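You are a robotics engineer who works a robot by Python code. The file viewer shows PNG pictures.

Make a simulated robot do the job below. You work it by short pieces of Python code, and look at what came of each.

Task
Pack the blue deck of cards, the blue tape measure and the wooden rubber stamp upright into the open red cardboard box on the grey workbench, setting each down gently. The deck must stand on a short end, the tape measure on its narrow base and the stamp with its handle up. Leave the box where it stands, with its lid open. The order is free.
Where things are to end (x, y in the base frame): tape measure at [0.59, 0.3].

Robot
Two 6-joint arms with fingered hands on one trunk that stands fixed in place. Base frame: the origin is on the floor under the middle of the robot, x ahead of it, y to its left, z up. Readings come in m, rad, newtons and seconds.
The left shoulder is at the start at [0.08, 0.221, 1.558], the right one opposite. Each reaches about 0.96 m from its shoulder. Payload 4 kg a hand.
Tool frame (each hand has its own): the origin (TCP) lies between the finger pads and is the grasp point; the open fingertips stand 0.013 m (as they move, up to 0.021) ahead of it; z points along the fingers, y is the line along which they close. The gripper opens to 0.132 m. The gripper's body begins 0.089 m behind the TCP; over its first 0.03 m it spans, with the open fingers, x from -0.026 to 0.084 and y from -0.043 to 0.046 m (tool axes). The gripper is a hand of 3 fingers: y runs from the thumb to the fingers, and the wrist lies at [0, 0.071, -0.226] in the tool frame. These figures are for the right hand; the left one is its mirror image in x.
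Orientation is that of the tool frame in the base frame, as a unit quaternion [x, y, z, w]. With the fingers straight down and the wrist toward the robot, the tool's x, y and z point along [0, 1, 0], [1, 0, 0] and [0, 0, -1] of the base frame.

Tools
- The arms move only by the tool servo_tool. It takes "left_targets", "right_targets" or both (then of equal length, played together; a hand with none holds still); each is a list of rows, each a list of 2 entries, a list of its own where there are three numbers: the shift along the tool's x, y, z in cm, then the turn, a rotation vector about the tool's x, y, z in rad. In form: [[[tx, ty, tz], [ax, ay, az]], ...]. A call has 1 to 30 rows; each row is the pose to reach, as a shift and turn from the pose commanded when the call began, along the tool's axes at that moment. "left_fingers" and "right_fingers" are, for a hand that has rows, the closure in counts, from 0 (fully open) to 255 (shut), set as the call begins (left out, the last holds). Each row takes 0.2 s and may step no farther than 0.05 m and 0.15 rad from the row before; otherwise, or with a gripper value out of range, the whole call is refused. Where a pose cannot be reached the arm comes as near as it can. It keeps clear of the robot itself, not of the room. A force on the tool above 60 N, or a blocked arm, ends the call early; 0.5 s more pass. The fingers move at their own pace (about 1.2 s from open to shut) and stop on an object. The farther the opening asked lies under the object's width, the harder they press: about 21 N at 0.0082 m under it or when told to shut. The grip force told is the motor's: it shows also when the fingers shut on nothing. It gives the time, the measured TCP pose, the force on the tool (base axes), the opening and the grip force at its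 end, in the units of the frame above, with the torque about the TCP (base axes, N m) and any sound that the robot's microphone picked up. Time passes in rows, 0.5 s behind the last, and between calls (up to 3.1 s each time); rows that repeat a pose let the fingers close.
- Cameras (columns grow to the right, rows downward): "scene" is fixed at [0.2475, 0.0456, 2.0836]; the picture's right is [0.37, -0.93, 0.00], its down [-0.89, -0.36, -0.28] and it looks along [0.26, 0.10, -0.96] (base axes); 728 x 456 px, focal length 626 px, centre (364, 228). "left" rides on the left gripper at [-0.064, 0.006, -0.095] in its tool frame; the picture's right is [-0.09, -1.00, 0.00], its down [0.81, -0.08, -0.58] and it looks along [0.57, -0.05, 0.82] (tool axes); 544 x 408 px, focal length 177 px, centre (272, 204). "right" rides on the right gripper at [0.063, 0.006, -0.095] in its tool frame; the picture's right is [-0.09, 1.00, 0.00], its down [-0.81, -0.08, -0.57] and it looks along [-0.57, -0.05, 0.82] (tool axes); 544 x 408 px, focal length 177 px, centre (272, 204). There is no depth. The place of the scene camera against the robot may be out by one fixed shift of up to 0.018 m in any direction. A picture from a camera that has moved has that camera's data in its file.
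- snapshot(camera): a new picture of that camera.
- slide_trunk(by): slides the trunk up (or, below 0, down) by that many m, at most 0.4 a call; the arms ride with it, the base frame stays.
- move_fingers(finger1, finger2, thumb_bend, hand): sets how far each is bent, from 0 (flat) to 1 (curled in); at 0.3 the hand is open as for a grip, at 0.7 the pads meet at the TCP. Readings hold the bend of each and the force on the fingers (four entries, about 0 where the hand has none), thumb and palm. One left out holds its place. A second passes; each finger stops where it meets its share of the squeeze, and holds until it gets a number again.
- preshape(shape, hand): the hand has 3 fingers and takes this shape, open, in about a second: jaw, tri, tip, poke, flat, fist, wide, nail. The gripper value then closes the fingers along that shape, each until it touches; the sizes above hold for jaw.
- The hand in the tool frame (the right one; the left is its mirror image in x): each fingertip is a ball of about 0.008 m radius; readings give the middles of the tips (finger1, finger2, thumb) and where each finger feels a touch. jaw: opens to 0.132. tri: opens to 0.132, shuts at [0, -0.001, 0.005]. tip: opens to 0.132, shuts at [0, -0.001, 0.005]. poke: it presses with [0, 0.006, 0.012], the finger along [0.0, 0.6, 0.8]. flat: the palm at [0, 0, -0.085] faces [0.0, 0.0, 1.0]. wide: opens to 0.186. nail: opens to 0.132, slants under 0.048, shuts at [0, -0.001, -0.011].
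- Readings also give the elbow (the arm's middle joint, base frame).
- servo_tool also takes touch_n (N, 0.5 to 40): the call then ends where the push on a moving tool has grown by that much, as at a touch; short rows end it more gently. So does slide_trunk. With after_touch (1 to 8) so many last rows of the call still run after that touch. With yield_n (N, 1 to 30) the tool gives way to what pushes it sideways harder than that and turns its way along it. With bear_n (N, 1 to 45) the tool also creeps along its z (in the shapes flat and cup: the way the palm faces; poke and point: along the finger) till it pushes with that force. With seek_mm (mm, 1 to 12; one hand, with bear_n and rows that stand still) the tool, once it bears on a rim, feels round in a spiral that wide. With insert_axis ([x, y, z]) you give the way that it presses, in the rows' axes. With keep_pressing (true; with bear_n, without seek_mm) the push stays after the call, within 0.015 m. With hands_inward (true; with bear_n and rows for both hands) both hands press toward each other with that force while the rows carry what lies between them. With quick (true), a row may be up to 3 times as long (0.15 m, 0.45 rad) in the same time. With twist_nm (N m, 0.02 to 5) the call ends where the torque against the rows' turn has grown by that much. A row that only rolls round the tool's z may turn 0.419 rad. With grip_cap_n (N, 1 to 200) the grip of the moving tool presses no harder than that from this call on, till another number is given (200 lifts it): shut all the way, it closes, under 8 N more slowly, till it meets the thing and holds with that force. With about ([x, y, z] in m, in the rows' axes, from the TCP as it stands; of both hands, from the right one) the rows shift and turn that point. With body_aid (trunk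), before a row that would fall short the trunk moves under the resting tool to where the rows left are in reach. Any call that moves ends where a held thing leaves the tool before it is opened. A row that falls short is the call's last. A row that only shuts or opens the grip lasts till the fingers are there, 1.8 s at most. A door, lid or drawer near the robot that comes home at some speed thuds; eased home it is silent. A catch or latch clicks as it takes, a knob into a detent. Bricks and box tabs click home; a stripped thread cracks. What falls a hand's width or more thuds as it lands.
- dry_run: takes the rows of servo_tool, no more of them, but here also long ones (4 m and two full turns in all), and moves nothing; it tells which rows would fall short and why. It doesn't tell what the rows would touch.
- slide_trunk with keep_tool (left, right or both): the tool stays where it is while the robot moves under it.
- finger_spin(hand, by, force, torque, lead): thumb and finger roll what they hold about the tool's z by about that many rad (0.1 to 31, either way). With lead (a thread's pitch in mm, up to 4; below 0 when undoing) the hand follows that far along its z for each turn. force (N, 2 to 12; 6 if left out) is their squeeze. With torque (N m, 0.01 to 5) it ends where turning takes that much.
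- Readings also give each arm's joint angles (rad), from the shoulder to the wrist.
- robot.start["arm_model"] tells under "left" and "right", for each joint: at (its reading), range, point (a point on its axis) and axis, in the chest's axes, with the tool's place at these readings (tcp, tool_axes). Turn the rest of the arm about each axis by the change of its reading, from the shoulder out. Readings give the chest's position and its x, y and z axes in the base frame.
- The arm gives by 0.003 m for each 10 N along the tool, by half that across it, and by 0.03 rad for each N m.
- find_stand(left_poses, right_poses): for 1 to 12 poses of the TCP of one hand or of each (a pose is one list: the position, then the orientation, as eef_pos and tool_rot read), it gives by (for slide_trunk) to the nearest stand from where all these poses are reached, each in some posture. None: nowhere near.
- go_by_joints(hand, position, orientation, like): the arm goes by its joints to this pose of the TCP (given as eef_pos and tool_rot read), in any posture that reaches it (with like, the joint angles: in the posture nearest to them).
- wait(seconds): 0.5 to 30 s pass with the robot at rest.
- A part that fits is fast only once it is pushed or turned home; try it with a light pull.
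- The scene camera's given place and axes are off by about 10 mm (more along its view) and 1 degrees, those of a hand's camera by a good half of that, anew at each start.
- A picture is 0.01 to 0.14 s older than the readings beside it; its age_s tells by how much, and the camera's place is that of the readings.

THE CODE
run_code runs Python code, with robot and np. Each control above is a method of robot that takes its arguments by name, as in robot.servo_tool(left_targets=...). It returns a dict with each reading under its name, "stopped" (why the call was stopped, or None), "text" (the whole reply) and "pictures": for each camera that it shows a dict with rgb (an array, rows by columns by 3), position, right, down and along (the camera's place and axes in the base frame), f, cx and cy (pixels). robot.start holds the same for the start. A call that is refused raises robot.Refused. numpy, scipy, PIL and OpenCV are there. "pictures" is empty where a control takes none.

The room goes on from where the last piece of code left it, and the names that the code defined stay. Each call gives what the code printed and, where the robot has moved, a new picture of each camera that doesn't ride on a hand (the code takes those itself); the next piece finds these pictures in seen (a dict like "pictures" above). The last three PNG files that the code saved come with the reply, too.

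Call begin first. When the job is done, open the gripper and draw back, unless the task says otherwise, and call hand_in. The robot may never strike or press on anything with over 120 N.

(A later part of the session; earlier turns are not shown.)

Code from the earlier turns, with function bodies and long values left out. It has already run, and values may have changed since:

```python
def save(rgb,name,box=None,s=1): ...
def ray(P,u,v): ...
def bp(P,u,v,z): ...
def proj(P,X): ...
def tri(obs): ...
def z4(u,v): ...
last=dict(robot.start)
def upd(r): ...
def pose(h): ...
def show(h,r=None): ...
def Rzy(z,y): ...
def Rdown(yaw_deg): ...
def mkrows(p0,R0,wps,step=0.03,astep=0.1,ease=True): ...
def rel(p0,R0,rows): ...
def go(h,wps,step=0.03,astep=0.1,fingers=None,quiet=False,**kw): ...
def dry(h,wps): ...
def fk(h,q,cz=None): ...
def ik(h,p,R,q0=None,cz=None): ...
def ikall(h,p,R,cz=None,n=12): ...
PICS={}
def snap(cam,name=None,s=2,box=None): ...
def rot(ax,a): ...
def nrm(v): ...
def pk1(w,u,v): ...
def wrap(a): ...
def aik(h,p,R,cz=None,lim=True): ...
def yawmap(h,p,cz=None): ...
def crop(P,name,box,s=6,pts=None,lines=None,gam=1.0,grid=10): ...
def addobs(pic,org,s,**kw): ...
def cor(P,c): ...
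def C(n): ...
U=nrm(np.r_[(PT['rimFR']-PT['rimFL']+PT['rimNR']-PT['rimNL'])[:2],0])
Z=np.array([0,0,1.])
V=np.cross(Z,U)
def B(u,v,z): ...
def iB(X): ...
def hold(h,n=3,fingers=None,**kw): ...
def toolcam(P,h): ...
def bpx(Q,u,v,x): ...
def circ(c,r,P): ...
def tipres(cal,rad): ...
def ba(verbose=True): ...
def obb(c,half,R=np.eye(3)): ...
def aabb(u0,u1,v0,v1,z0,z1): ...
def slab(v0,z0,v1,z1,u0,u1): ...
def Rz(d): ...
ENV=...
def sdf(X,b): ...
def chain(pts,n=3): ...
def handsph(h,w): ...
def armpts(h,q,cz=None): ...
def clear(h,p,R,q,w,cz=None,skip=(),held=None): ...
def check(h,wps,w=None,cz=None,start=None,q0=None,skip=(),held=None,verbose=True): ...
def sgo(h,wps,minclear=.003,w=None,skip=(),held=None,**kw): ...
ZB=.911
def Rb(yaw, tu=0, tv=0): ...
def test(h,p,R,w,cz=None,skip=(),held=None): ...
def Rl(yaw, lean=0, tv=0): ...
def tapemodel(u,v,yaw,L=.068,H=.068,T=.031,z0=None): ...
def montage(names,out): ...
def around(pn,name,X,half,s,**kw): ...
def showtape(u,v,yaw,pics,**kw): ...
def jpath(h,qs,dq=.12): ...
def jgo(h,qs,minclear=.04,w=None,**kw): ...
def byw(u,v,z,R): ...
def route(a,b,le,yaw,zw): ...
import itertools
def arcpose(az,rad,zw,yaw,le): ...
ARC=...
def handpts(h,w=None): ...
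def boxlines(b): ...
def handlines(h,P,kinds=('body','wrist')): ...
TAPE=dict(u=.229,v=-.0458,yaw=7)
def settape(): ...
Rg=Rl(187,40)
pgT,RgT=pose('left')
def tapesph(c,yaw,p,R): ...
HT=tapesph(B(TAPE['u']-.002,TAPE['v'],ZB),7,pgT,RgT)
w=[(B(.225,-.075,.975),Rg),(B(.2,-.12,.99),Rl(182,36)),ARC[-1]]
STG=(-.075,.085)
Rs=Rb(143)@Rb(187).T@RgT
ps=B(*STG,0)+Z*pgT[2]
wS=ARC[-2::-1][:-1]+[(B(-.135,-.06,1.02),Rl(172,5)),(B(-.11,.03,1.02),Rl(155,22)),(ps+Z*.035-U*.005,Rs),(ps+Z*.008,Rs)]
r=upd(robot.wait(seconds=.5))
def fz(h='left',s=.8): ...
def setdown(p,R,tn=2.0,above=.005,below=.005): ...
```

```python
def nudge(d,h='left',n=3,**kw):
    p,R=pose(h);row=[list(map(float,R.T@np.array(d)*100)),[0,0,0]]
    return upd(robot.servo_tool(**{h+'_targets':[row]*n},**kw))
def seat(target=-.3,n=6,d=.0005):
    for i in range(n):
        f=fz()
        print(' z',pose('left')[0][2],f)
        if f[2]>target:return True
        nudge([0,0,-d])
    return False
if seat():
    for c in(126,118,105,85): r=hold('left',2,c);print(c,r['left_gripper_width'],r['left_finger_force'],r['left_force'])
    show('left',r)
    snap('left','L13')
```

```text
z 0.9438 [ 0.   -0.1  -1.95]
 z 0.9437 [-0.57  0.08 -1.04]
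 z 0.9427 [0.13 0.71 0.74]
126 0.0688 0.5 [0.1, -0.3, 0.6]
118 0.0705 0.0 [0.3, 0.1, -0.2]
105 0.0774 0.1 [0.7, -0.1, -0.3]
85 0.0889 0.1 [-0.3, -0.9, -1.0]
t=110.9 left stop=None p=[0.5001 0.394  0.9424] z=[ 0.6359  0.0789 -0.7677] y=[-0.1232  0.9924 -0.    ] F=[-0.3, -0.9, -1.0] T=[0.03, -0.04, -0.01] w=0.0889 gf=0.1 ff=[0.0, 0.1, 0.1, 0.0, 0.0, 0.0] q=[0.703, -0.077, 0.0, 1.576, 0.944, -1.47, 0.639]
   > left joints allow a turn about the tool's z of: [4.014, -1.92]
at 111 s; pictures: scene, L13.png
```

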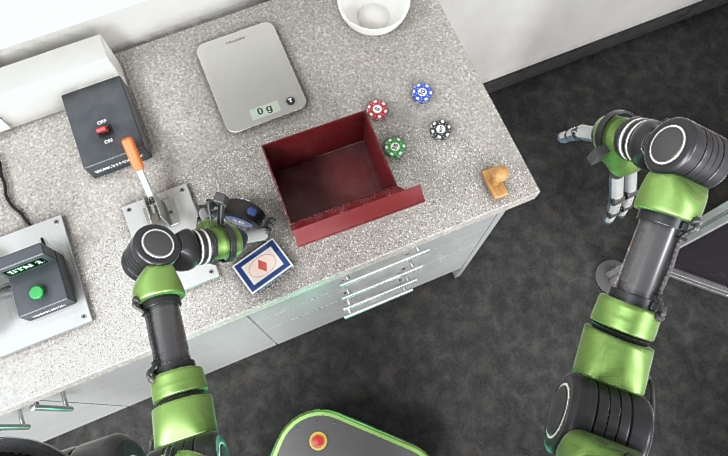

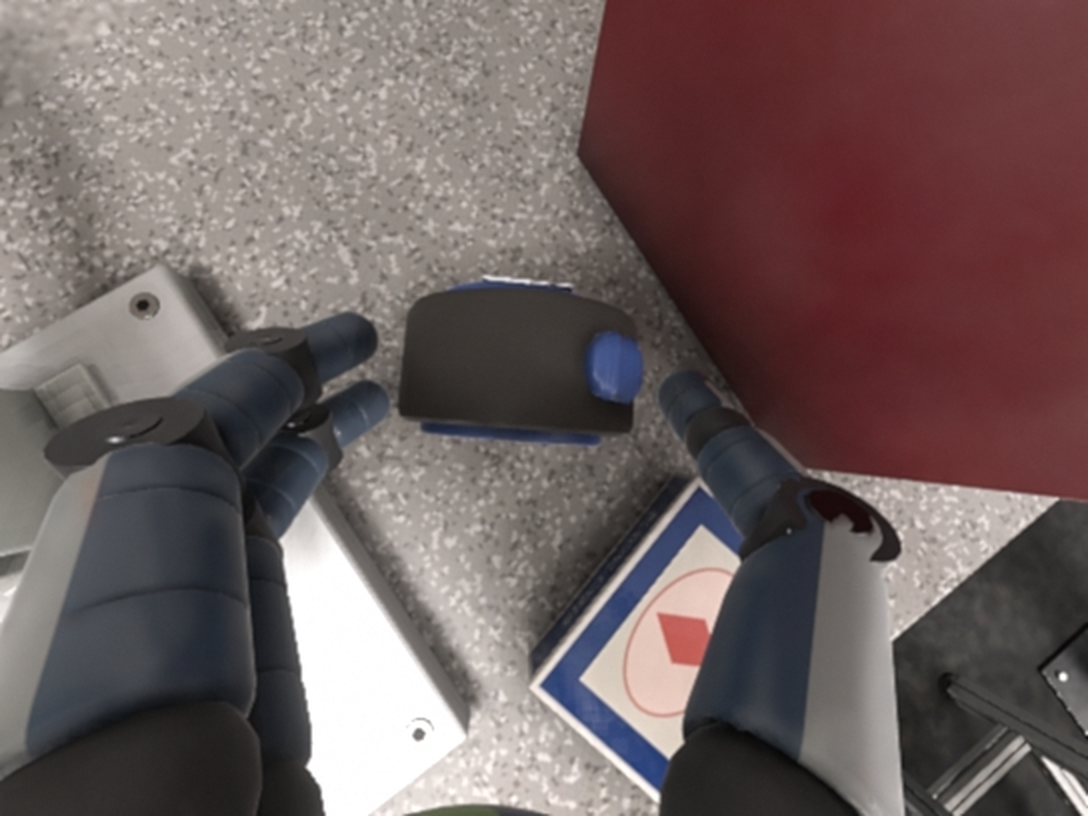

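```python
p,R=pose('left')
ct=p+R@(RgT.T@(B(.227,-.0458,ZB)-pgT));print(iB(ct))
TAPE=dict(u=iB(ct)[0],v=iB(ct)[1],yaw=-37);settape()
sgo('left',[(p-R[:,2]*.03+Z*.01,R),(p-R[:,2]*.045+Z*.05,R)],skip=['tape'],step=.012)
r=upd(robot.slide_trunk(by=.027));show('left',r);print(last['chest position'],last['trunk travel left (down, up)'])
PICS['L14']=snap('left')
showtape(TAPE['u'],TAPE['v'],TAPE['yaw'],[('L14',60,7),('L13',70,6)],L=.069,H=.067,T=.03)
TG=iB([.59,.3,0]);print(TG)
def evalp(p,R,w,held=None,skip=(),cz=None):
    s=[x for x in aik('left',p,R,cz,lim=False) if x[0][5]<0]
    if not s:return -1,-1,None
    q,mg=s[0];cl=clear('left',p,R,q,w,cz,skip,held);k=min(cl,key=lambda k:cl[k][0])
    return mg,cl[k][0],k+':'+cl[k][1]
for le in(0,5,10):
    Rp=Rl(90,le);pp=B(TG[0],TG[1],ZB+.039)-Rp[:,2]*.0046;H2=tapesph(B(TG[0],TG[1],ZB),0,pp,Rp)
    print('lean',le)
    for yaw in(90,100,110):
        print('  final',yaw,test('left',pp,Rl(yaw,le),.046,held=H2,skip=['bench','tape']))
    for z in(.98,1.0,1.02,1.04,1.06,1.08,1.11):
        best=[]
        for u,v,yaw,l2,tv in itertools.product((.06,.08,.1),(.08,.087),(90,105,120,135,150),(0,8),(0,-8)):
            mg,cl,k=evalp(B(u,v,z),Rl(yaw,le+l2,tv),.036,H2,['bench','tape'])
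            best.append((round(min(cl,mg*.2),3),u,v,yaw,l2,tv,round(mg,2),round(cl,3),k))
        print('  ',z,max(best))
```

```text
[-0.0732  0.0883  0.9111]
  [-0.086  0.069  0.975] mg 0.46 jump 0.04 q [ 0.73 -0.12  1.71  0.94 -1.55  0.7 ] | bench:20(fing) deck:22(fing) plate:24(fing) wL:27(fing)
  [-0.092  0.062  1.027] mg 0.36 jump 0.03 q [ 0.75 -0.15  1.88  0.95 -1.65  0.81] | clamp:25(fing) wL:36(fing) wN:42(fing) lid:43(fing)
t=113.2 left stop=None p=[0.4713 0.3891 1.0263] z=[ 0.6331  0.0741 -0.7705] y=[-0.115   0.9934  0.0011] F=[-0.1, 0.0, -0.2] T=[0.03, 0.01, -0.03] w=0.0889 gf=0.0 ff=[0.1, 0.0, 0.1, 0.0, 0.0, 0.0] q=[0.754, -0.152, 0.0, 1.895, 0.946, -1.66, 0.803]
   > left joints allow a turn about the tool's z of: [4.014, -1.745]
t=114.1 left stop=None p=[0.4711 0.3896 1.0545] z=[ 0.6331  0.0741 -0.7705] y=[-0.115   0.9934  0.0011] F=[0.4, 0.3, 0.1] T=[0.01, -0.01, 0.03] w=0.0889 gf=0.2 ff=[0.1, 0.1, 0.0, 0.0, 0.0, 0.0] q=[0.752, -0.15, 0.0, 1.897, 0.946, -1.66, 0.806]
[0.0026, 0.001, 1.5821] [-0.836, 0.004]
[0.0558 0.0838 0.    ]
lean 0
  final 90 mg 0.10 q [ 0.23  0.65  0.66  0.36 -1.91  0.56] | wF:11(fing) wL:14(held) wN:16(fing) lid:30(fing)
  final 100 mg 0.13 q [ 0.24  0.61  0.73  0.45 -1.88  0.72] | wF:9(fing) wL:14(held) wN:17(fing) lid:31(fing)
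  final 110 mg 0.18 q [ 0.26  0.57  0.8   0.53 -1.83  0.87] | wF:10(body) wL:11(fing) wN:19(fing) lid:33(fing)
   0.98 (np.float64(0.024), 0.1, 0.08, 135, 8, 0, np.float64(0.41), np.float64(0.024), 'wN:fing')
   1.0 (np.float64(0.028), 0.1, 0.08, 150, 0, 0, np.float64(0.44), np.float64(0.028), 'flap:arm')
   1.02 (np.float64(0.035), 0.1, 0.08, 150, 0, 0, np.float64(0.4), np.float64(0.035), 'flap:arm')
   1.04 (np.float64(0.039), 0.1, 0.08, 150, 0, 0, np.float64(0.35), np.float64(0.039), 'wF:fing')
   1.06 (np.float64(0.043), 0.1, 0.08, 135, 8, 0, np.float64(0.23), np.float64(0.043), 'wF:held')
   1.08 (np.float64(0.042), 0.1, 0.08, 150, 0, 0, np.float64(0.27), np.float64(0.042), 'wN:held')
   1.11 (np.float64(0.055), 0.1, 0.08, 150, 8, 0, np.float64(0.28), np.float64(0.055), 'wF:held')
lean 5
  final 90 mg 0.09 q [ 0.26  0.6   0.75  0.41 -1.92  0.51] | wF:11(fing) wL:14(held) wN:16(fing) lid:30(fing)
  final 100 mg 0.13 q [ 0.27  0.55  0.82  0.5  -1.88  0.67] | wF:10(fing) wL:12(body) wN:16(fing) lid:30(fing)
  final 110 mg 0.18 q [ 0.28  0.5   0.9   0.57 -1.83  0.83] | wL:6(fing) wF:11(fing) wN:18(fing) lid:31(fing)
   0.98 (np.float64(0.024), 0.1, 0.08, 135, 0, 0, np.float64(0.39), np.float64(0.024), 'flap:arm')
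   1.0 (np.float64(0.028), 0.1, 0.087, 150, 0, 0, np.float64(0.49), np.float64(0.028), 'flap:arm')
   1.02 (np.float64(0.031), 0.1, 0.08, 150, 0, 0, np.float64(0.44), np.float64(0.031), 'flap:arm')
   1.04 (np.float64(0.04), 0.1, 0.08, 150, 0, 0, np.float64(0.4), np.float64(0.04), 'flap:arm')
   1.06 (np.float64(0.042), 0.1, 0.08, 135, 8, 0, np.float64(0.28), np.float64(0.042), 'wF:held')
   1.08 (np.float64(0.045), 0.1, 0.08, 135, 8, 0, np.float64(0.24), np.float64(0.045), 'wF:held')
   1.11 (np.float64(0.055), 0.1, 0.08, 150, 8, 0, np.float64(0.34), np.float64(0.055), 'wF:held')
lean 10
  final 90 mg 0.09 q [ 0.29  0.56  0.81  0.46 -1.92  0.45] | wL:8(body) wF:11(fing) wN:16(fing) lid:31(fing)
  final 100 mg 0.13 q [ 0.3   0.5   0.9   0.54 -1.87  0.62] | wL:3(body) wF:11(fing) wN:15(fing) lid:30(fing)
  final 110 mg 0.20 q [ 0.31  0.45  0.98  0.61 -1.81  0.78] | wL:0(fing) wF:13(fing) wN:16(fing) lid:29(body)
   0.98 (np.float64(0.025), 0.1, 0.087, 135, 8, 0, np.float64(0.5), np.float64(0.025), 'wN:fing')
   1.0 (np.float64(0.026), 0.1, 0.087, 135, 8, 0, np.float64(0.46), np.float64(0.026), 'wN:fing')
   1.02 (np.float64(0.031), 0.1, 0.08, 135, 0, 0, np.float64(0.34), np.float64(0.031), 'wN:fing')
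   1.04 (np.float64(0.036), 0.1, 0.08, 150, 0, 0, np.float64(0.45), np.float64(0.036), 'flap:arm')
   1.06 (np.float64(0.044), 0.1, 0.08, 135, 0, 0, np.float64(0.25), np.float64(0.044), 'wN:held')
   1.08 (np.float64(0.044), 0.1, 0.08, 135, 8, 0, np.float64(0.29), np.float64(0.044), 'wF:held')
   1.11 (np.float64(0.056), 0.1, 0.08, 150, 0, 0, np.float64(0.3), np.float64(0.056), 'wN:held')
at 114 s; pictures: scene, a.png
```

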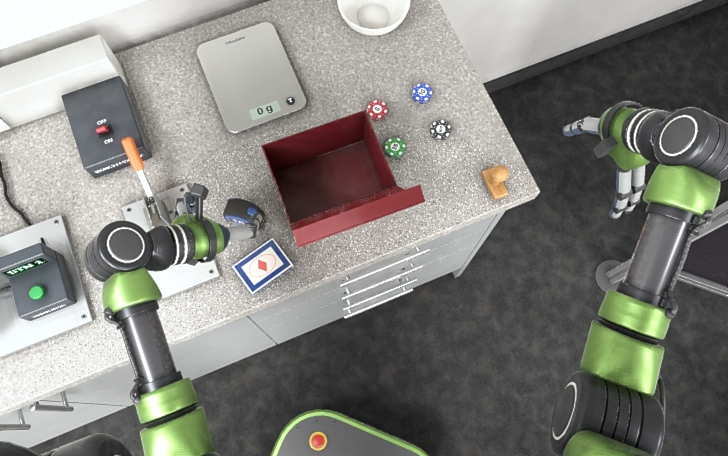

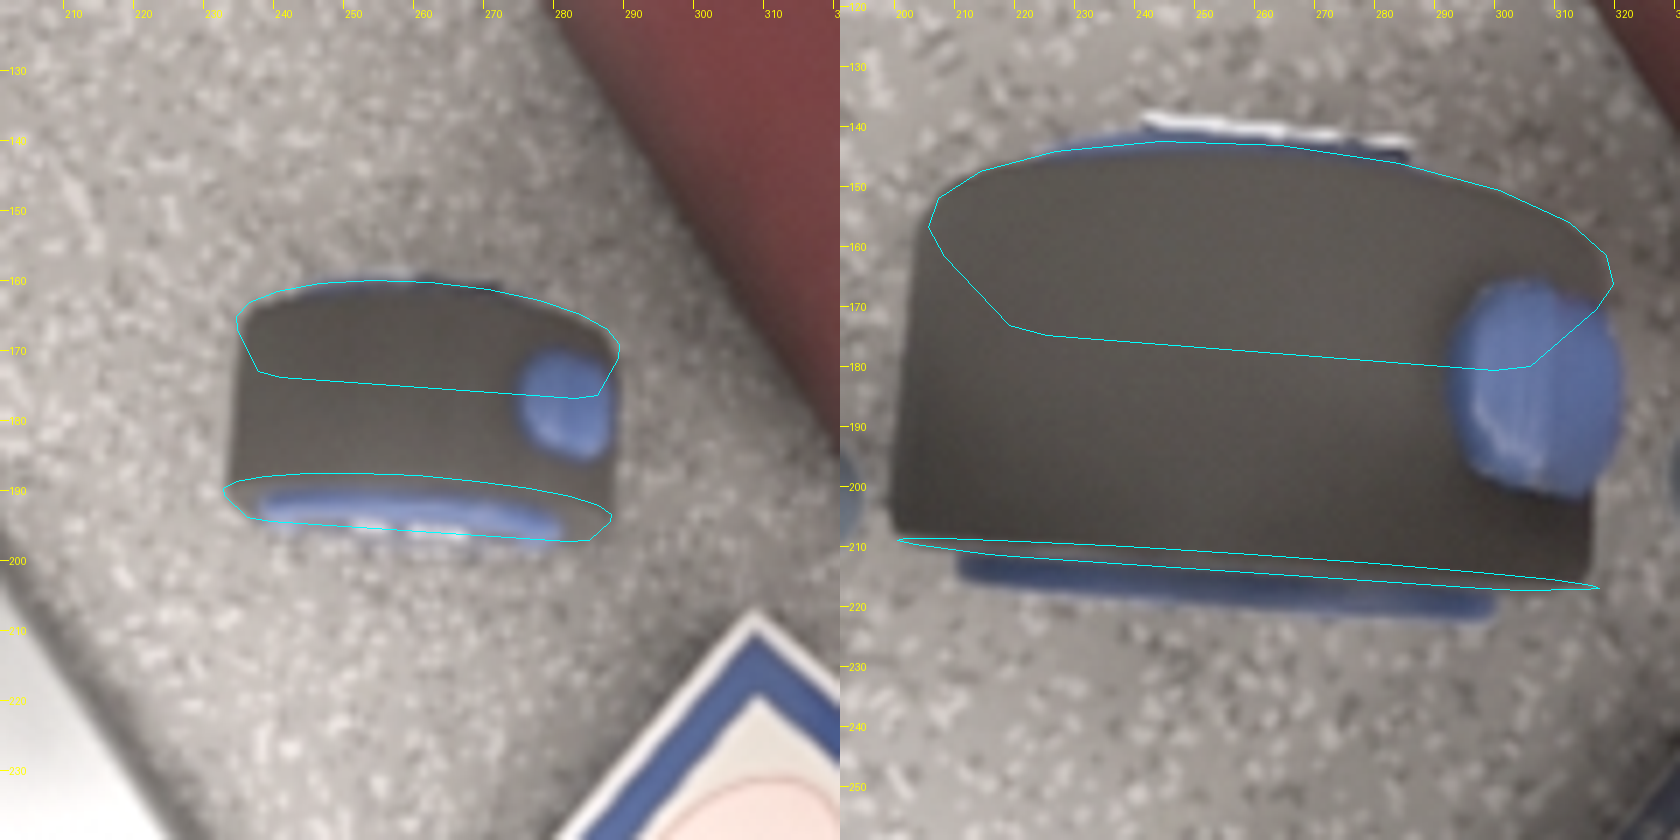

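```python
TAPE['u']-=.0005;TAPE['v']+=.0005;settape()
Rg=Rb(233);ct=B(TAPE['u'],TAPE['v'],0)-Rg[:,1]*.0012;pg=ct+Z*(ZB+.041+.0046)
w=[(B(-.095,.08,1.05),Rl(185,15)),(ct+Z*1.015,Rg)]
sgo('left',w,minclear=.008,step=.015,astep=.08,fingers=125)
go('left',w[-1:])
PICS['L15']=snap('left','L15')
showtape(TAPE['u'],TAPE['v'],TAPE['yaw'],[('L15',70,7)],L=.069,H=.067,T=.03)
check('left',[(pg,Rg)],skip=['tape']);
```

```text
[-0.095  0.08   1.05 ] mg 0.37 jump 0.06 q [ 0.54 -0.03  1.89  0.59 -1.41  1.83] | wL:35(fing) clamp:44(fing) lid:47(fing) wN:50(fing)
  [-0.073  0.09   1.015] mg 0.21 jump 0.06 q [ 0.44  0.03  1.74  0.23 -1.11  2.79] | wL:24(fing) wF:34(fing) tape:38(fing) clamp:46(fing)
t=118.9 left stop=None p=[0.5051 0.3964 1.0143] z=[ 0.0012  0.0043 -1.    ] y=[-0.9926 -0.1214 -0.0017] F=[0.1, -0.8, 0.2] T=[0.01, -0.04, -0.01] w=0.067 gf=0.0 ff=[0.1, 0.0, 0.1, 0.0, 0.1, 0.0] q=[0.443, 0.023, 0.0, 1.758, 0.227, -1.112, 2.789]
   > left joints allow a turn about the tool's z of: [1.571, -0.175]
t=119.4 left stop=None p=[0.5048 0.3962 1.0164] z=[ 0.0034 -0.0083 -1.    ] y=[-0.9913 -0.1313 -0.0023] F=[-0.4, 0.6, -0.5] T=[0.0, -0.02, 0.01] w=0.067 gf=0.1 ff=[0.0, 0.0, 0.1, 0.0, 0.0, 0.0] q=[0.447, 0.021, 0.0, 1.761, 0.23, -1.114, 2.8]
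   > left joints allow a turn about the tool's z of: [1.571, -0.175]
  [-0.073  0.09   0.957] mg 0.21 jump 0.04 q [ 0.44  0.03  1.57  0.25 -0.95  2.75] | wL:29(fing) bench:33(fing) deck:35(fing) wF:35(fing)
at 119 s; pictures: scene, L15.png, a.png
```

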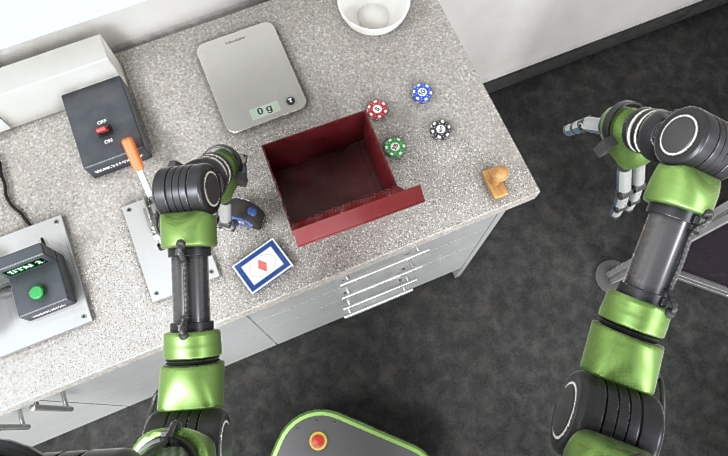

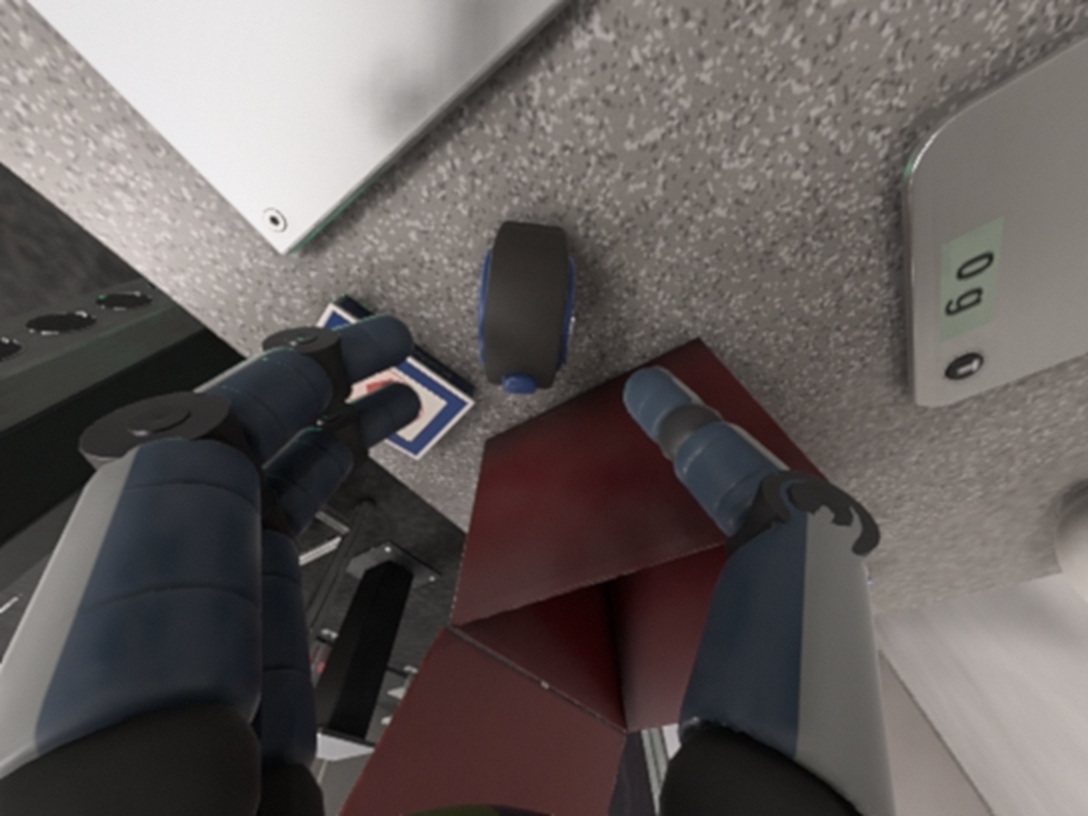

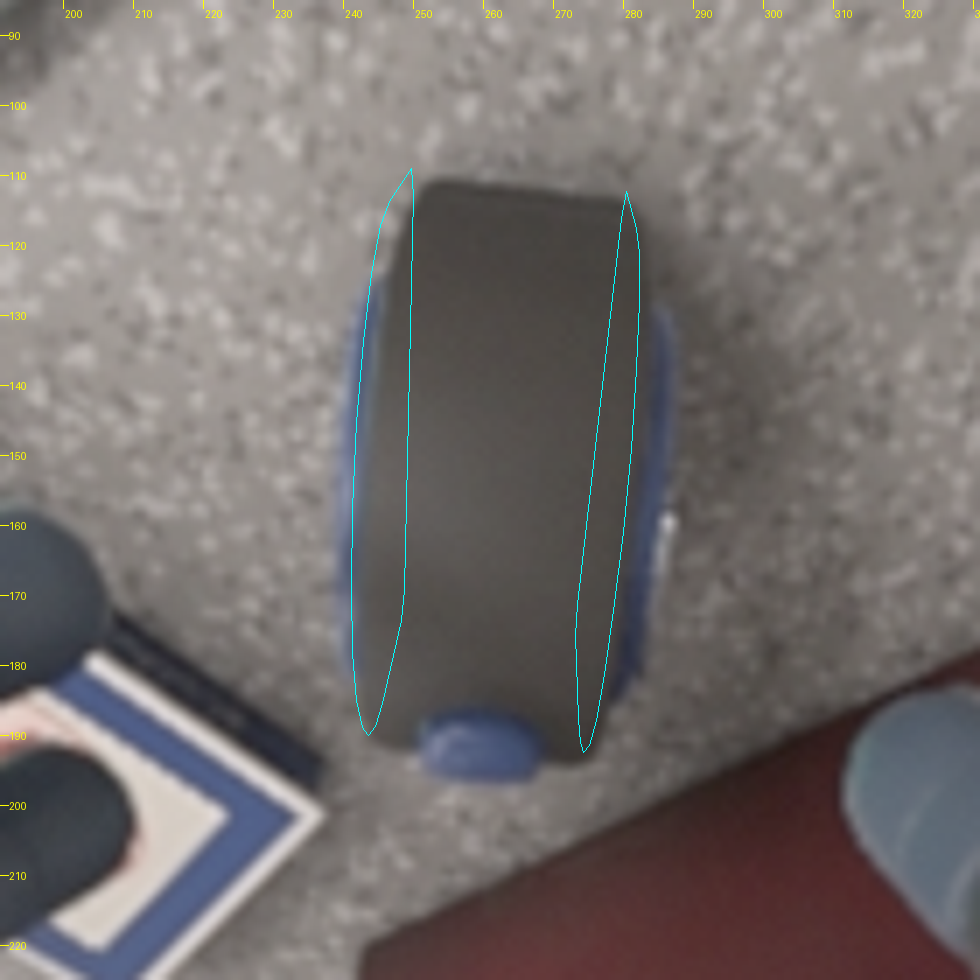

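```python
pg=pg+Rg[:,0]*.001-Rg[:,1]*.0003
go('left',[(pg,Rg)],step=.008,touch_n=5)
go('left',[(pg,Rg)],fingers=165)
PICS['L16']=snap('left')
r=hold('left',6,225,grip_cap_n=18);show('left',r);print(r['left_fingertips'])
PICS['L17']=snap('left');pg2,Rg2=pose('left')
if .028<last['left_gripper_width']<.042:
    go('left',[(pg2+Z*.015,Rg2)],step=.005);print(fz())
PICS['L18']=snap('left')
for i,n in enumerate(('L16','L17','L18')):crop(PICS[n],f't{i}',(190,110,340,290),4,gam=.7)
montage(['t0','t1','t2'],'a')
```

```text
t=122.3 left stop=None p=[0.5047 0.3968 0.9551] z=[-0.0015  0.0013 -1.    ] y=[-0.9923 -0.1242  0.0013] F=[0.6, -0.7, 0.7] T=[0.01, -0.03, 0.05] w=0.067 gf=0.1 ff=[0.0, 0.1, 0.0, 0.1, 0.0, 0.1] q=[0.443, 0.021, 0.0, 1.587, 0.251, -0.948, 2.744]
   > left joints allow a turn about the tool's z of: [2.094, -0.175]
t=123.0 left stop=None p=[0.5058 0.3953 0.9565] z=[ 0. -0. -1.] y=[-0.9924 -0.1228  0.    ] F=[-0.6, -0.3, -0.2] T=[-0.02, -0.02, 0.04] w=0.0525 gf=4.2 ff=[0.0, 0.0, 0.0, 0.0, 0.0, 0.0] q=[0.44, 0.019, 0.0, 1.59, 0.248, -0.949, 2.749]
   > left joints allow a turn about the tool's z of: [1.92, -0.175]
t=125.5 left stop=None p=[0.5058 0.3955 0.9565] z=[-0.0015  0.0013 -1.    ] y=[-0.9924 -0.1229  0.0013] F=[0.1, -0.1, 1.1] T=[0.0, -0.02, -0.04] w=0.0277 gf=17.9 ff=[9.1, 8.7, 0.0, 0.1, 17.6, 0.0] q=[0.44, 0.019, 0.0, 1.592, 0.248, -0.949, 2.749]
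   > left joints allow a turn about the tool's z of: [1.92, -0.175]
[[-0.0116, 0.0234, 0.005], [0.0121, 0.0229, 0.0051], [-0.0002, -0.0196, 0.0026]]
at 126 s; pictures: scene, a.png
```

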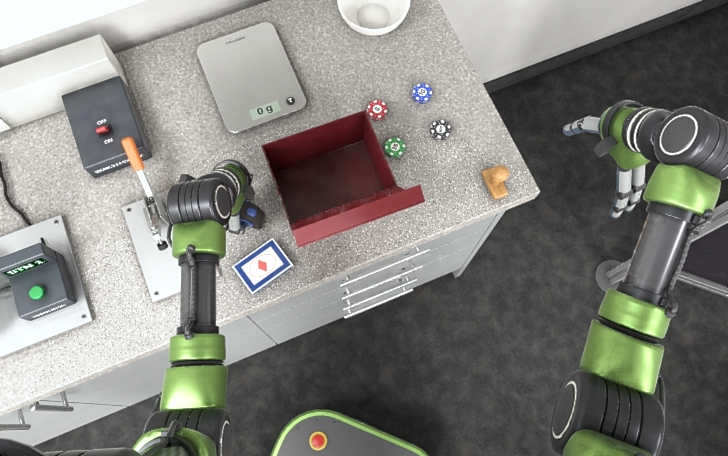

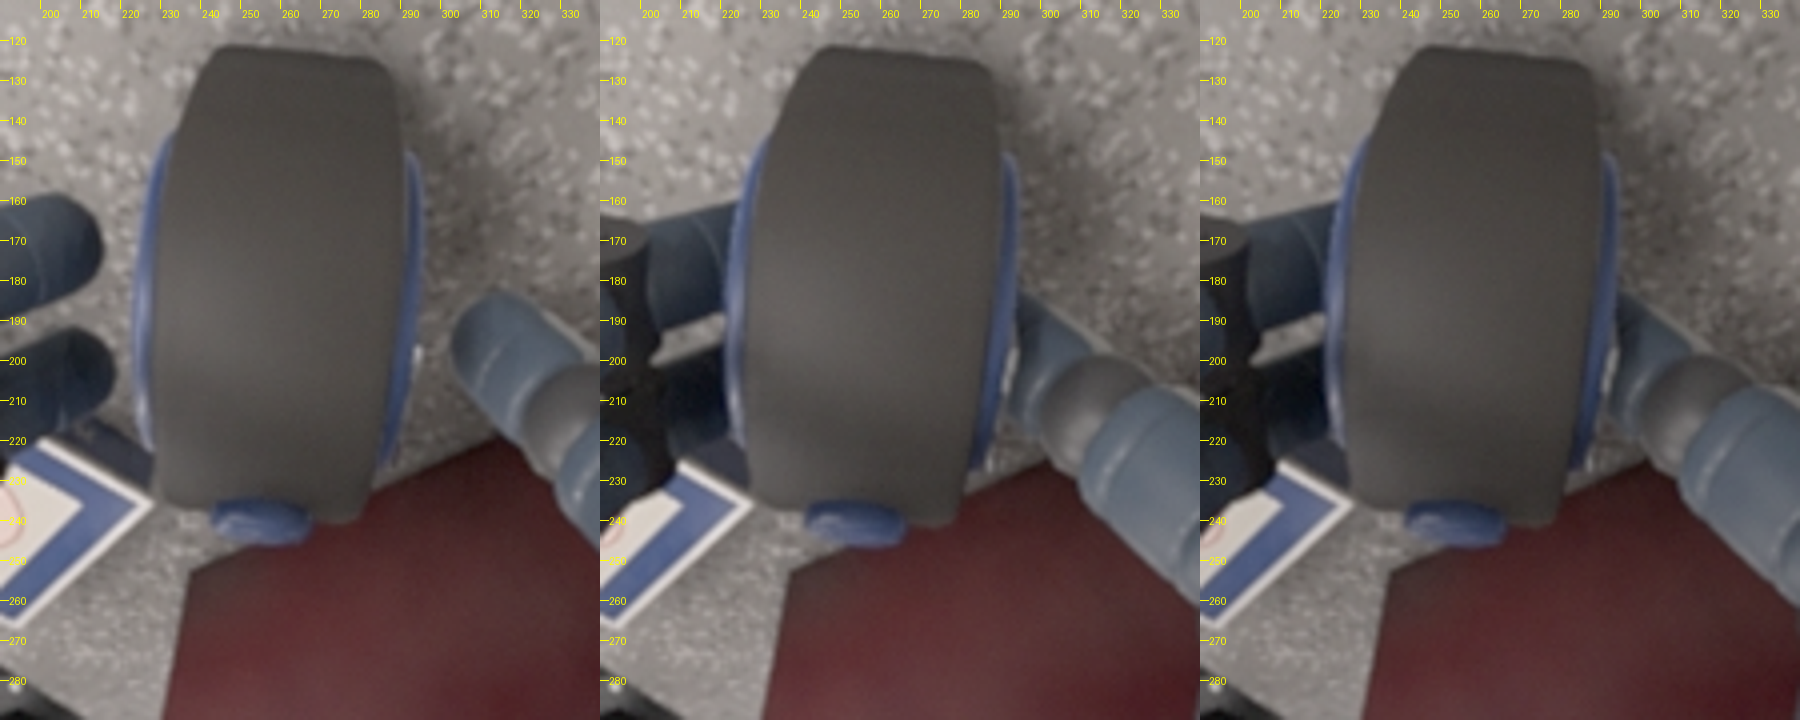

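```python
go('left',[(pg2+Z*.015,Rg2)],step=.005);print(fz())
PICS['L18']=snap('left')
for i,n in enumerate(('L17','L18')):crop(PICS[n],f't{i}',(190,110,340,290),4,gam=.7)
montage(['t0','t1'],'a')
ENV.pop('tape')
H2=tapesph(np.r_[pg2[:2],ZB]+Rg2[:,1]*.0017,-37,pg2,Rg2)
YF=105;Rf=Rb(YF)@Rb(233).T@Rg2
pf=B(TG[0]+.001,TG[1]-.001,pg2[2]+.002)-Rf[:,1]*.0017
wIn=[(B(-.078,.09,1.05),Rb(225)),(B(-.06,.10,1.115),Rb(190)),(B(.02,.10,1.12),Rb(160)),(B(.095,.082,1.11),Rb(148)),(B(.098,.081,1.03),Rb(140)),(B(.09,.081,.99),Rb(120)),(pf+Z*.012,Rf)]
c=check('left',wIn,held=H2);dry('left',wIn)
ENV['tape']=obb((TG[0],TG[1],ZB+.035),(.035,.016,.034),Rz(YF-90))
wOut=[(pf+Z*.02+Rf[:,0]*-.012,Rf),(pf+Z*.043+Rf[:,0]*-.035-V*.008,Rb(YF+3)),(B(.098,.081,1.03),Rb(140)),(B(.095,.082,1.11),Rb(148))]
check('left',wOut,w=.046,start=(pf,Rf),q0=c['q']);ENV.pop('tape');
```

```text
t=126.9 left stop=None p=[0.5055 0.396  0.9735] z=[ 0. -0. -1.] y=[-0.9924 -0.1228  0.    ] F=[0.2, 0.0, -3.1] T=[0.02, 0.0, -0.01] w=0.0277 gf=17.9 ff=[9.2, 8.7, 0.1, 0.0, 17.8, 0.1] q=[0.442, 0.017, 0.0, 1.642, 0.241, -0.997, 2.761]
   > left joints allow a turn about the tool's z of: [1.92, -0.175]
[-0.11  0.18 -2.84]
  [-0.078  0.09   1.05 ] mg 0.26 jump 0.03 q [ 0.48  0.05  1.82  0.33 -1.25  2.65] | bench:24(held) wL:33(fing) deck:41(held) wF:42(fing)
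  [-0.06   0.1    1.115] mg 0.34 jump 0.04 q [ 0.51  0.21  1.81  0.63 -1.67  2.18] | wL:46(held) wF:62(fing) wN:78(held) lid:79(held)
  [0.02 0.1  1.12] mg 0.16 jump 0.03 q [ 0.37  0.37  1.6   0.73 -1.84  1.87] | wL:32(held) wF:45(held) wN:74(held) lid:76(held)
  [0.095 0.082 1.11 ] mg 0.17 jump 0.02 q [ 0.23  0.45  1.44  0.73 -1.83  1.77] | wL:35(held) wF:47(held) wN:57(held) lid:59(held)
  [0.098 0.081 1.03 ] mg 0.19 jump 0.03 q [ 0.22  0.46  1.2   0.7  -1.73  1.51] | wF:33(fing) flap:42(arm) wN:43(fing) lid:46(fing)
  [0.09  0.081 0.99 ] mg 0.19 jump 0.06 q [ 0.22  0.54  0.95  0.62 -1.82  1.13] | wF:18(fing) wN:24(fing) lid:27(fing) bench:30(held)
  [0.057 0.081 0.97 ] mg 0.09 jump 0.05 q [ 0.25  0.55  0.87  0.5  -1.92  0.84] | bench:11(held) wL:16(held) wF:16(fing) wN:19(fing)
every row is in reach
left fingertips at the last pose, as now bent (base frame): [[0.61, 0.311, 0.965], [0.59, 0.323, 0.965], [0.578, 0.28, 0.966]]
  [0.069 0.084 0.979] mg 0.09 jump 0.05 q [ 0.23  0.58  0.85  0.51 -1.91  0.85] | tape:4(fing) wF:9(fing) wN:16(fing) wL:20(fing)
  [0.091 0.082 1.002] mg 0.08 jump 0.03 q [ 0.2   0.59  0.9   0.56 -1.93  0.96] | tape:1(fing) wF:10(fing) wN:17(fing) lid:21(fing)
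  [0.098 0.081 1.03 ] mg 0.09 jump 0.05 q [ 0.22  0.46  1.2   0.7  -1.73  1.51] | tape:11(fing) wF:14(fing) wN:20(fing) lid:23(fing)
  [0.095 0.082 1.11 ] mg 0.18 jump 0.03 q [ 0.23  0.45  1.44  0.73 -1.83  1.77] | wF:31(fing) wN:41(fing) wL:43(fing) lid:44(fing)
at 128 s; pictures: scene, a.png
```

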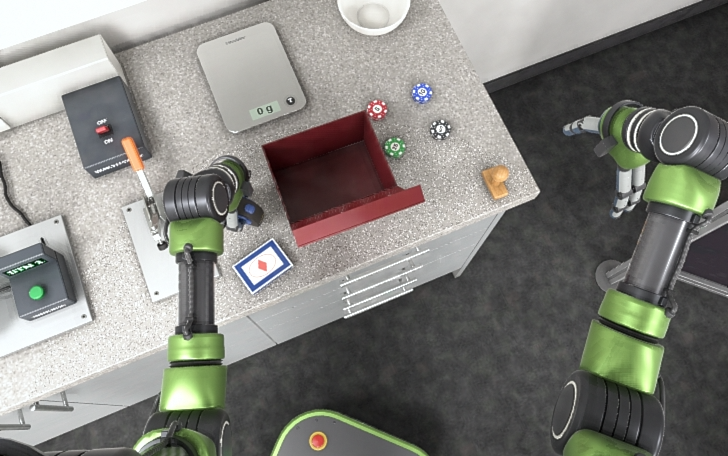

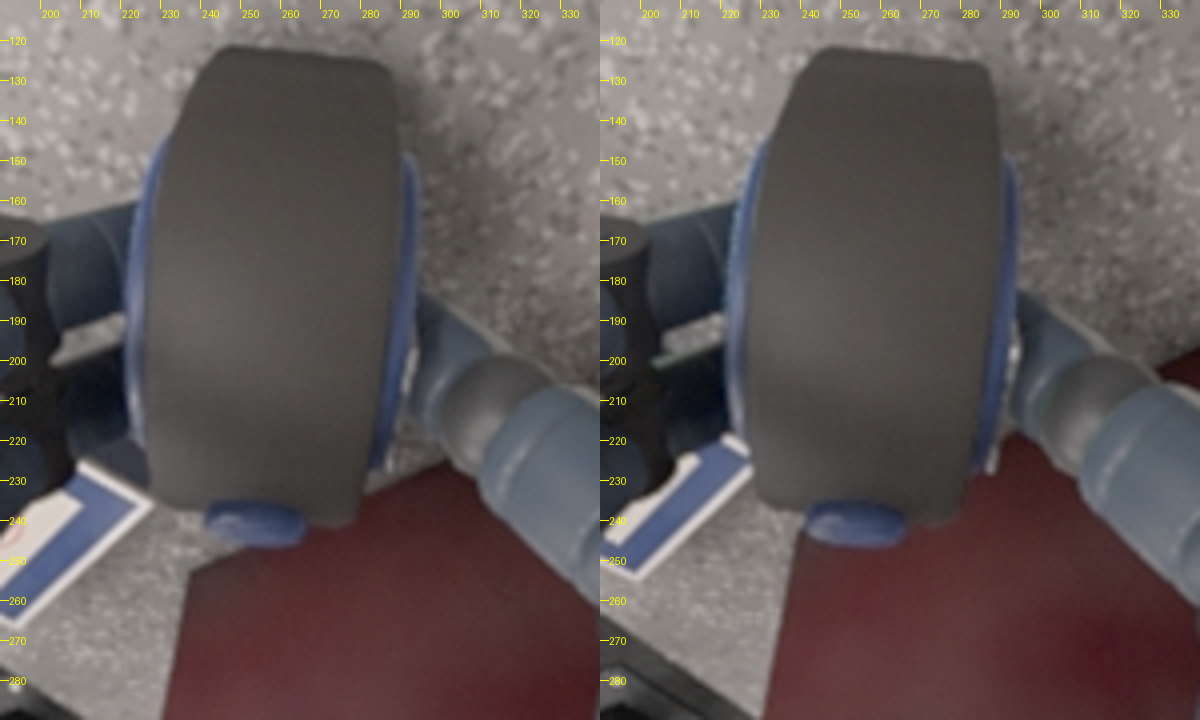

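```python
go('left',wIn[:4],step=.015,astep=.08)
go('left',wIn[3:4])
PICS['L19']=snap('left')
def wallines():
    c=[(.002,.003),(.2,.001),(.2,.159),(.002,.16)];ls=[]
    for i in range(4):
        a,b=c[i],c[(i+1)%4];ls+=[(B(*a,1.038),B(*b,1.038)),(B(*a,ZB+.002),B(*b,ZB+.002)),(B(*a,ZB),B(*a,1.038))]
    return ls
def clipl(P,ls):
    o=[]
    for a,b in ls:
        da,db=(a-P['position'])@P['along'],(b-P['position'])@P['along']
        if max(da,db)<.01:continue
        if da<.01:a=a+(b-a)*(.01-da)/(db-da)
        elif db<.01:b=b+(a-b)*(.01-db)/(da-db)
        o.append((a,b))
    return o
def boxview(n,out='a',extra=[],gam=.55,pts=None): crop(C(n),out,(0,0,544,408),2,lines=clipl(C(n),wallines()+extra),gam=gam,grid=50,pts=pts)
boxview('L19')
```

```text
t=134.3 left stop=None p=[0.6142 0.2708 1.1087] z=[-0.0024  0.0038 -1.    ] y=[-0.2029  0.9792  0.0042] F=[0.6, 0.0, -2.2] T=[0.0, -0.01, 0.01] w=0.0278 gf=18.4 ff=[8.7, 8.6, 0.1, 0.1, 17.2, 0.0] q=[0.225, 0.44, 0.0, 1.468, 0.724, -1.838, 1.777]
   > left joints allow a turn about the tool's z of: [0.349, -1.222]
t=135.0 left stop=None p=[0.6164 0.2699 1.1097] z=[ 0.0042 -0.0016 -1.    ] y=[-0.2128  0.9771 -0.0024] F=[0.4, 0.1, -3.1] T=[-0.01, -0.01, 0.03] w=0.0278 gf=18.1 ff=[8.7, 8.6, 0.0, 0.0, 17.3, 0.0] q=[0.225, 0.438, 0.0, 1.473, 0.731, -1.831, 1.782]
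   > left joints allow a turn about the tool's z of: [0.349, -1.222]
at 135 s; pictures: scene, a.png
```

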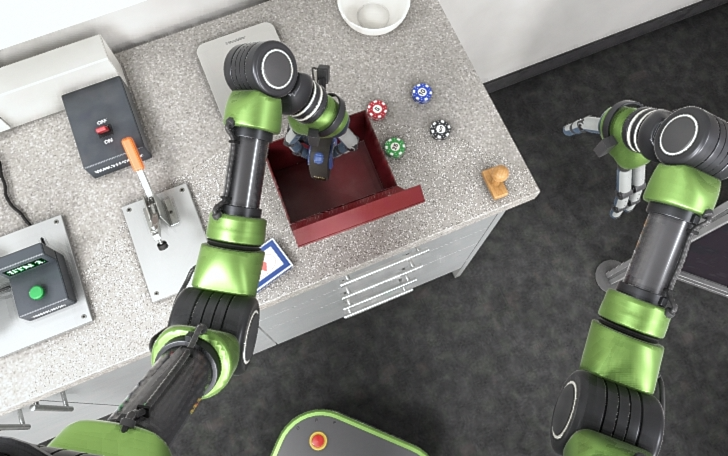

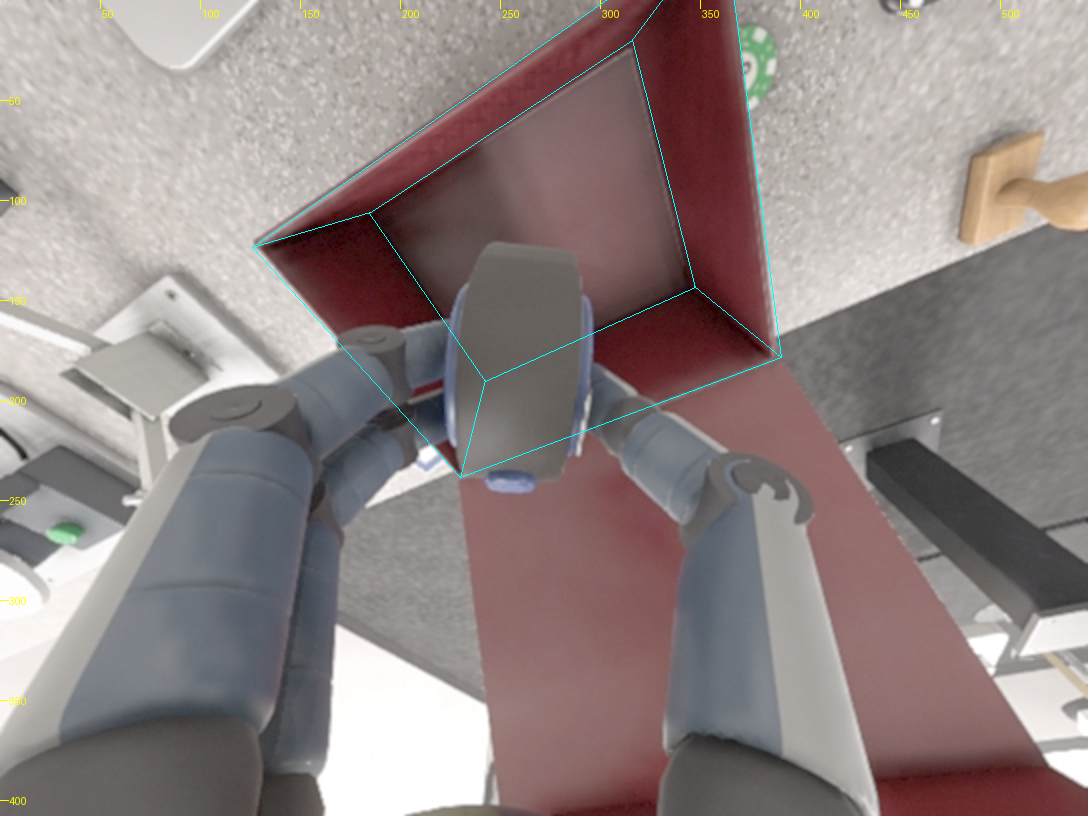

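```python
YF=103;Rf=Rb(YF)@Rb(233).T@Rg2
pf=B(TG[0]+.0005,TG[1]-.001,pg2[2]+.002)-Rf[:,1]*.0017
w=[(B(.098,.08,1.03),Rb(140)),(B(.088,.08,.99),Rb(119)),(pf+Z*.012,Rf)]
sgo('left',w,held=H2,minclear=.008,step=.005,astep=.04,touch_n=4)
if not last['stopped']: go('left',w[-1:])
PICS['L20']=snap('left');boxview('L20');print(fz())
```

```text
[0.098 0.08  1.03 ] mg 0.19 jump 0.05 q [ 0.22  0.46  1.21  0.7  -1.73  1.52] | wF:34(fing) flap:41(arm) wN:42(fing) lid:45(fing)
  [0.088 0.08  0.99 ] mg 0.18 jump 0.05 q [ 0.22  0.54  0.96  0.62 -1.83  1.12] | wF:19(fing) wN:22(fing) lid:25(fing) bench:30(held)
  [0.057 0.081 0.97 ] mg 0.08 jump 0.05 q [ 0.25  0.55  0.87  0.49 -1.93  0.8 ] | bench:11(held) wL:15(held) wF:16(fing) wN:18(fing)
t=142.9 left stop=None p=[0.5873 0.2976 0.9692] z=[ 0.  0. -1.] y=[0.5376 0.8432 0.    ] F=[-0.4, -0.8, -3.4] T=[-0.03, 0.0, 0.01] w=0.0277 gf=17.9 ff=[9.6, 8.4, 0.1, 0.0, 18.0, 0.1] q=[0.246, 0.532, 0.0, 0.913, 0.494, -1.943, 0.82]
   > left joints allow a turn about the tool's z of: [0.349, -2.094]
t=143.5 left stop=None p=[0.5893 0.2968 0.9712] z=[-0.0006 -0.0019 -1.    ] y=[ 0.5445  0.8387 -0.0019] F=[0.0, -0.4, -2.2] T=[-0.02, -0.01, 0.01] w=0.0277 gf=18.0 ff=[9.7, 8.4, 0.0, 0.0, 18.1, 0.1] q=[0.244, 0.539, 0.0, 0.906, 0.49, -1.946, 0.813]
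   > left joints allow a turn about the tool's z of: [0.349, -2.094]
[ 0.02 -0.05 -2.24]
at 144 s; pictures: scene, a.png
```

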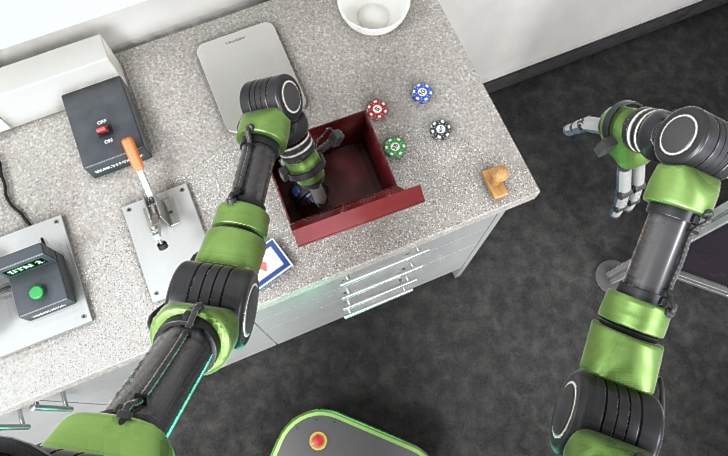

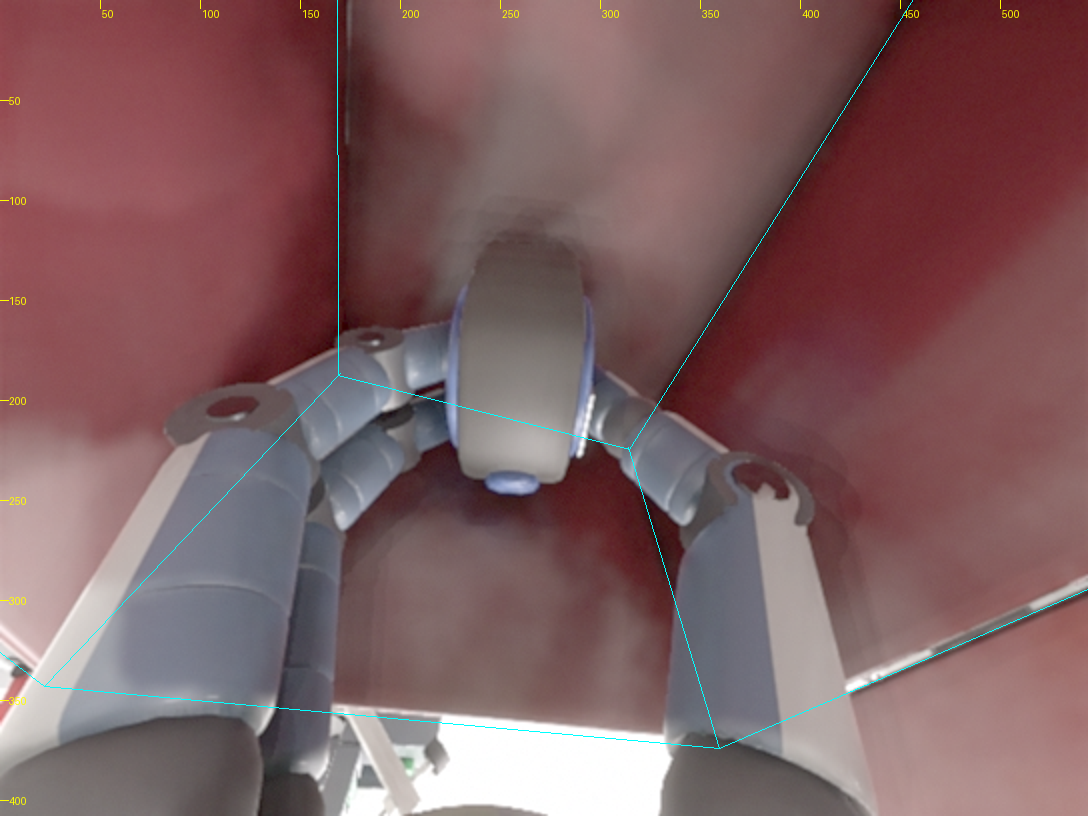

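```python
f=setdown(pf+Z*.0005,Rf,above=.006,below=.006)
ok=f is not False and seat()
p,R=pose('left');print('tape centre',p+R[:,1]*.0017)
if ok:
    for c in(200,190,178,167): r=hold('left',2,c);print(c,r['left_gripper_width'],r['left_finger_force'],r['left_force'],r['left_finger forces'])
    show('left',r)
PICS['L21']=snap('left');boxview('L21')
```

```text
hover [0.0577 0.0818 0.967 ] [-0.16 -0.01 -2.49]
t=149.2 left stop=stopped in row 10 (left hand): the force on the tool changed by as much as was asked; the commanded pose now lies on the row's line, as far along as the tool got p=[0.5881 0.2967 0.9606] z=[ 0.0044  0.0008 -1.    ] y=[0.5429 0.8398 0.0031] F=[-0.1, 0.1, -2.7] T=[-0.01, -0.01, -0.02] w=0.0282 gf=17.7 ff=[9.3, 8.6, 0.0, 0.0, 17.9, 0.0] q=[0.243, 0.543, 0.0, 0.869, 0.483, -1.913, 0.796]
   > left joints allow a turn about the tool's z of: [3.84, -2.094]
   > stopped in row 10 (left hand): the force on the tool changed by as much as was asked; the commanded pose now lies on the row's line, as far along as the tool got
down [0.0568 0.0801 0.9607] [ 0.45  0.21 -2.07]
 z 0.9607 [ 0.06 -0.3  -1.83]
 z 0.9607 [-0.01  0.85 -0.15]
tape centre [0.5889 0.2977 0.9607]
200 0.0293 0.0 [-0.6, 0.6, 1.1] [1.0, 1.1, 0.0, 0.1, 1.9, 0.0]
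190 0.0349 0.0 [0.2, 0.6, 0.3] [0.3, 0.3, 0.0, 0.0, 0.2, 0.0]
178 0.0392 0.1 [-0.5, -0.7, 0.0] [0.1, 0.0, 0.0, 0.1, 0.0, 0.0]
167 0.0447 0.0 [1.2, -0.4, 0.9] [0.0, 0.1, 0.1, 0.0, 0.1, 0.0]
t=155.5 left stop=None p=[0.587  0.2959 0.9588] z=[ 0.0044  0.0008 -1.    ] y=[0.5429 0.8398 0.0031] F=[1.2, -0.4, 0.9] T=[0.03, 0.02, -0.01] w=0.0447 gf=0.0 ff=[0.0, 0.1, 0.1, 0.0, 0.1, 0.0] q=[0.241, 0.545, 0.0, 0.864, 0.485, -1.908, 0.796]
   > left joints allow a turn about the tool's z of: [3.84, -2.094]
at 156 s; pictures: scene, a.png
```

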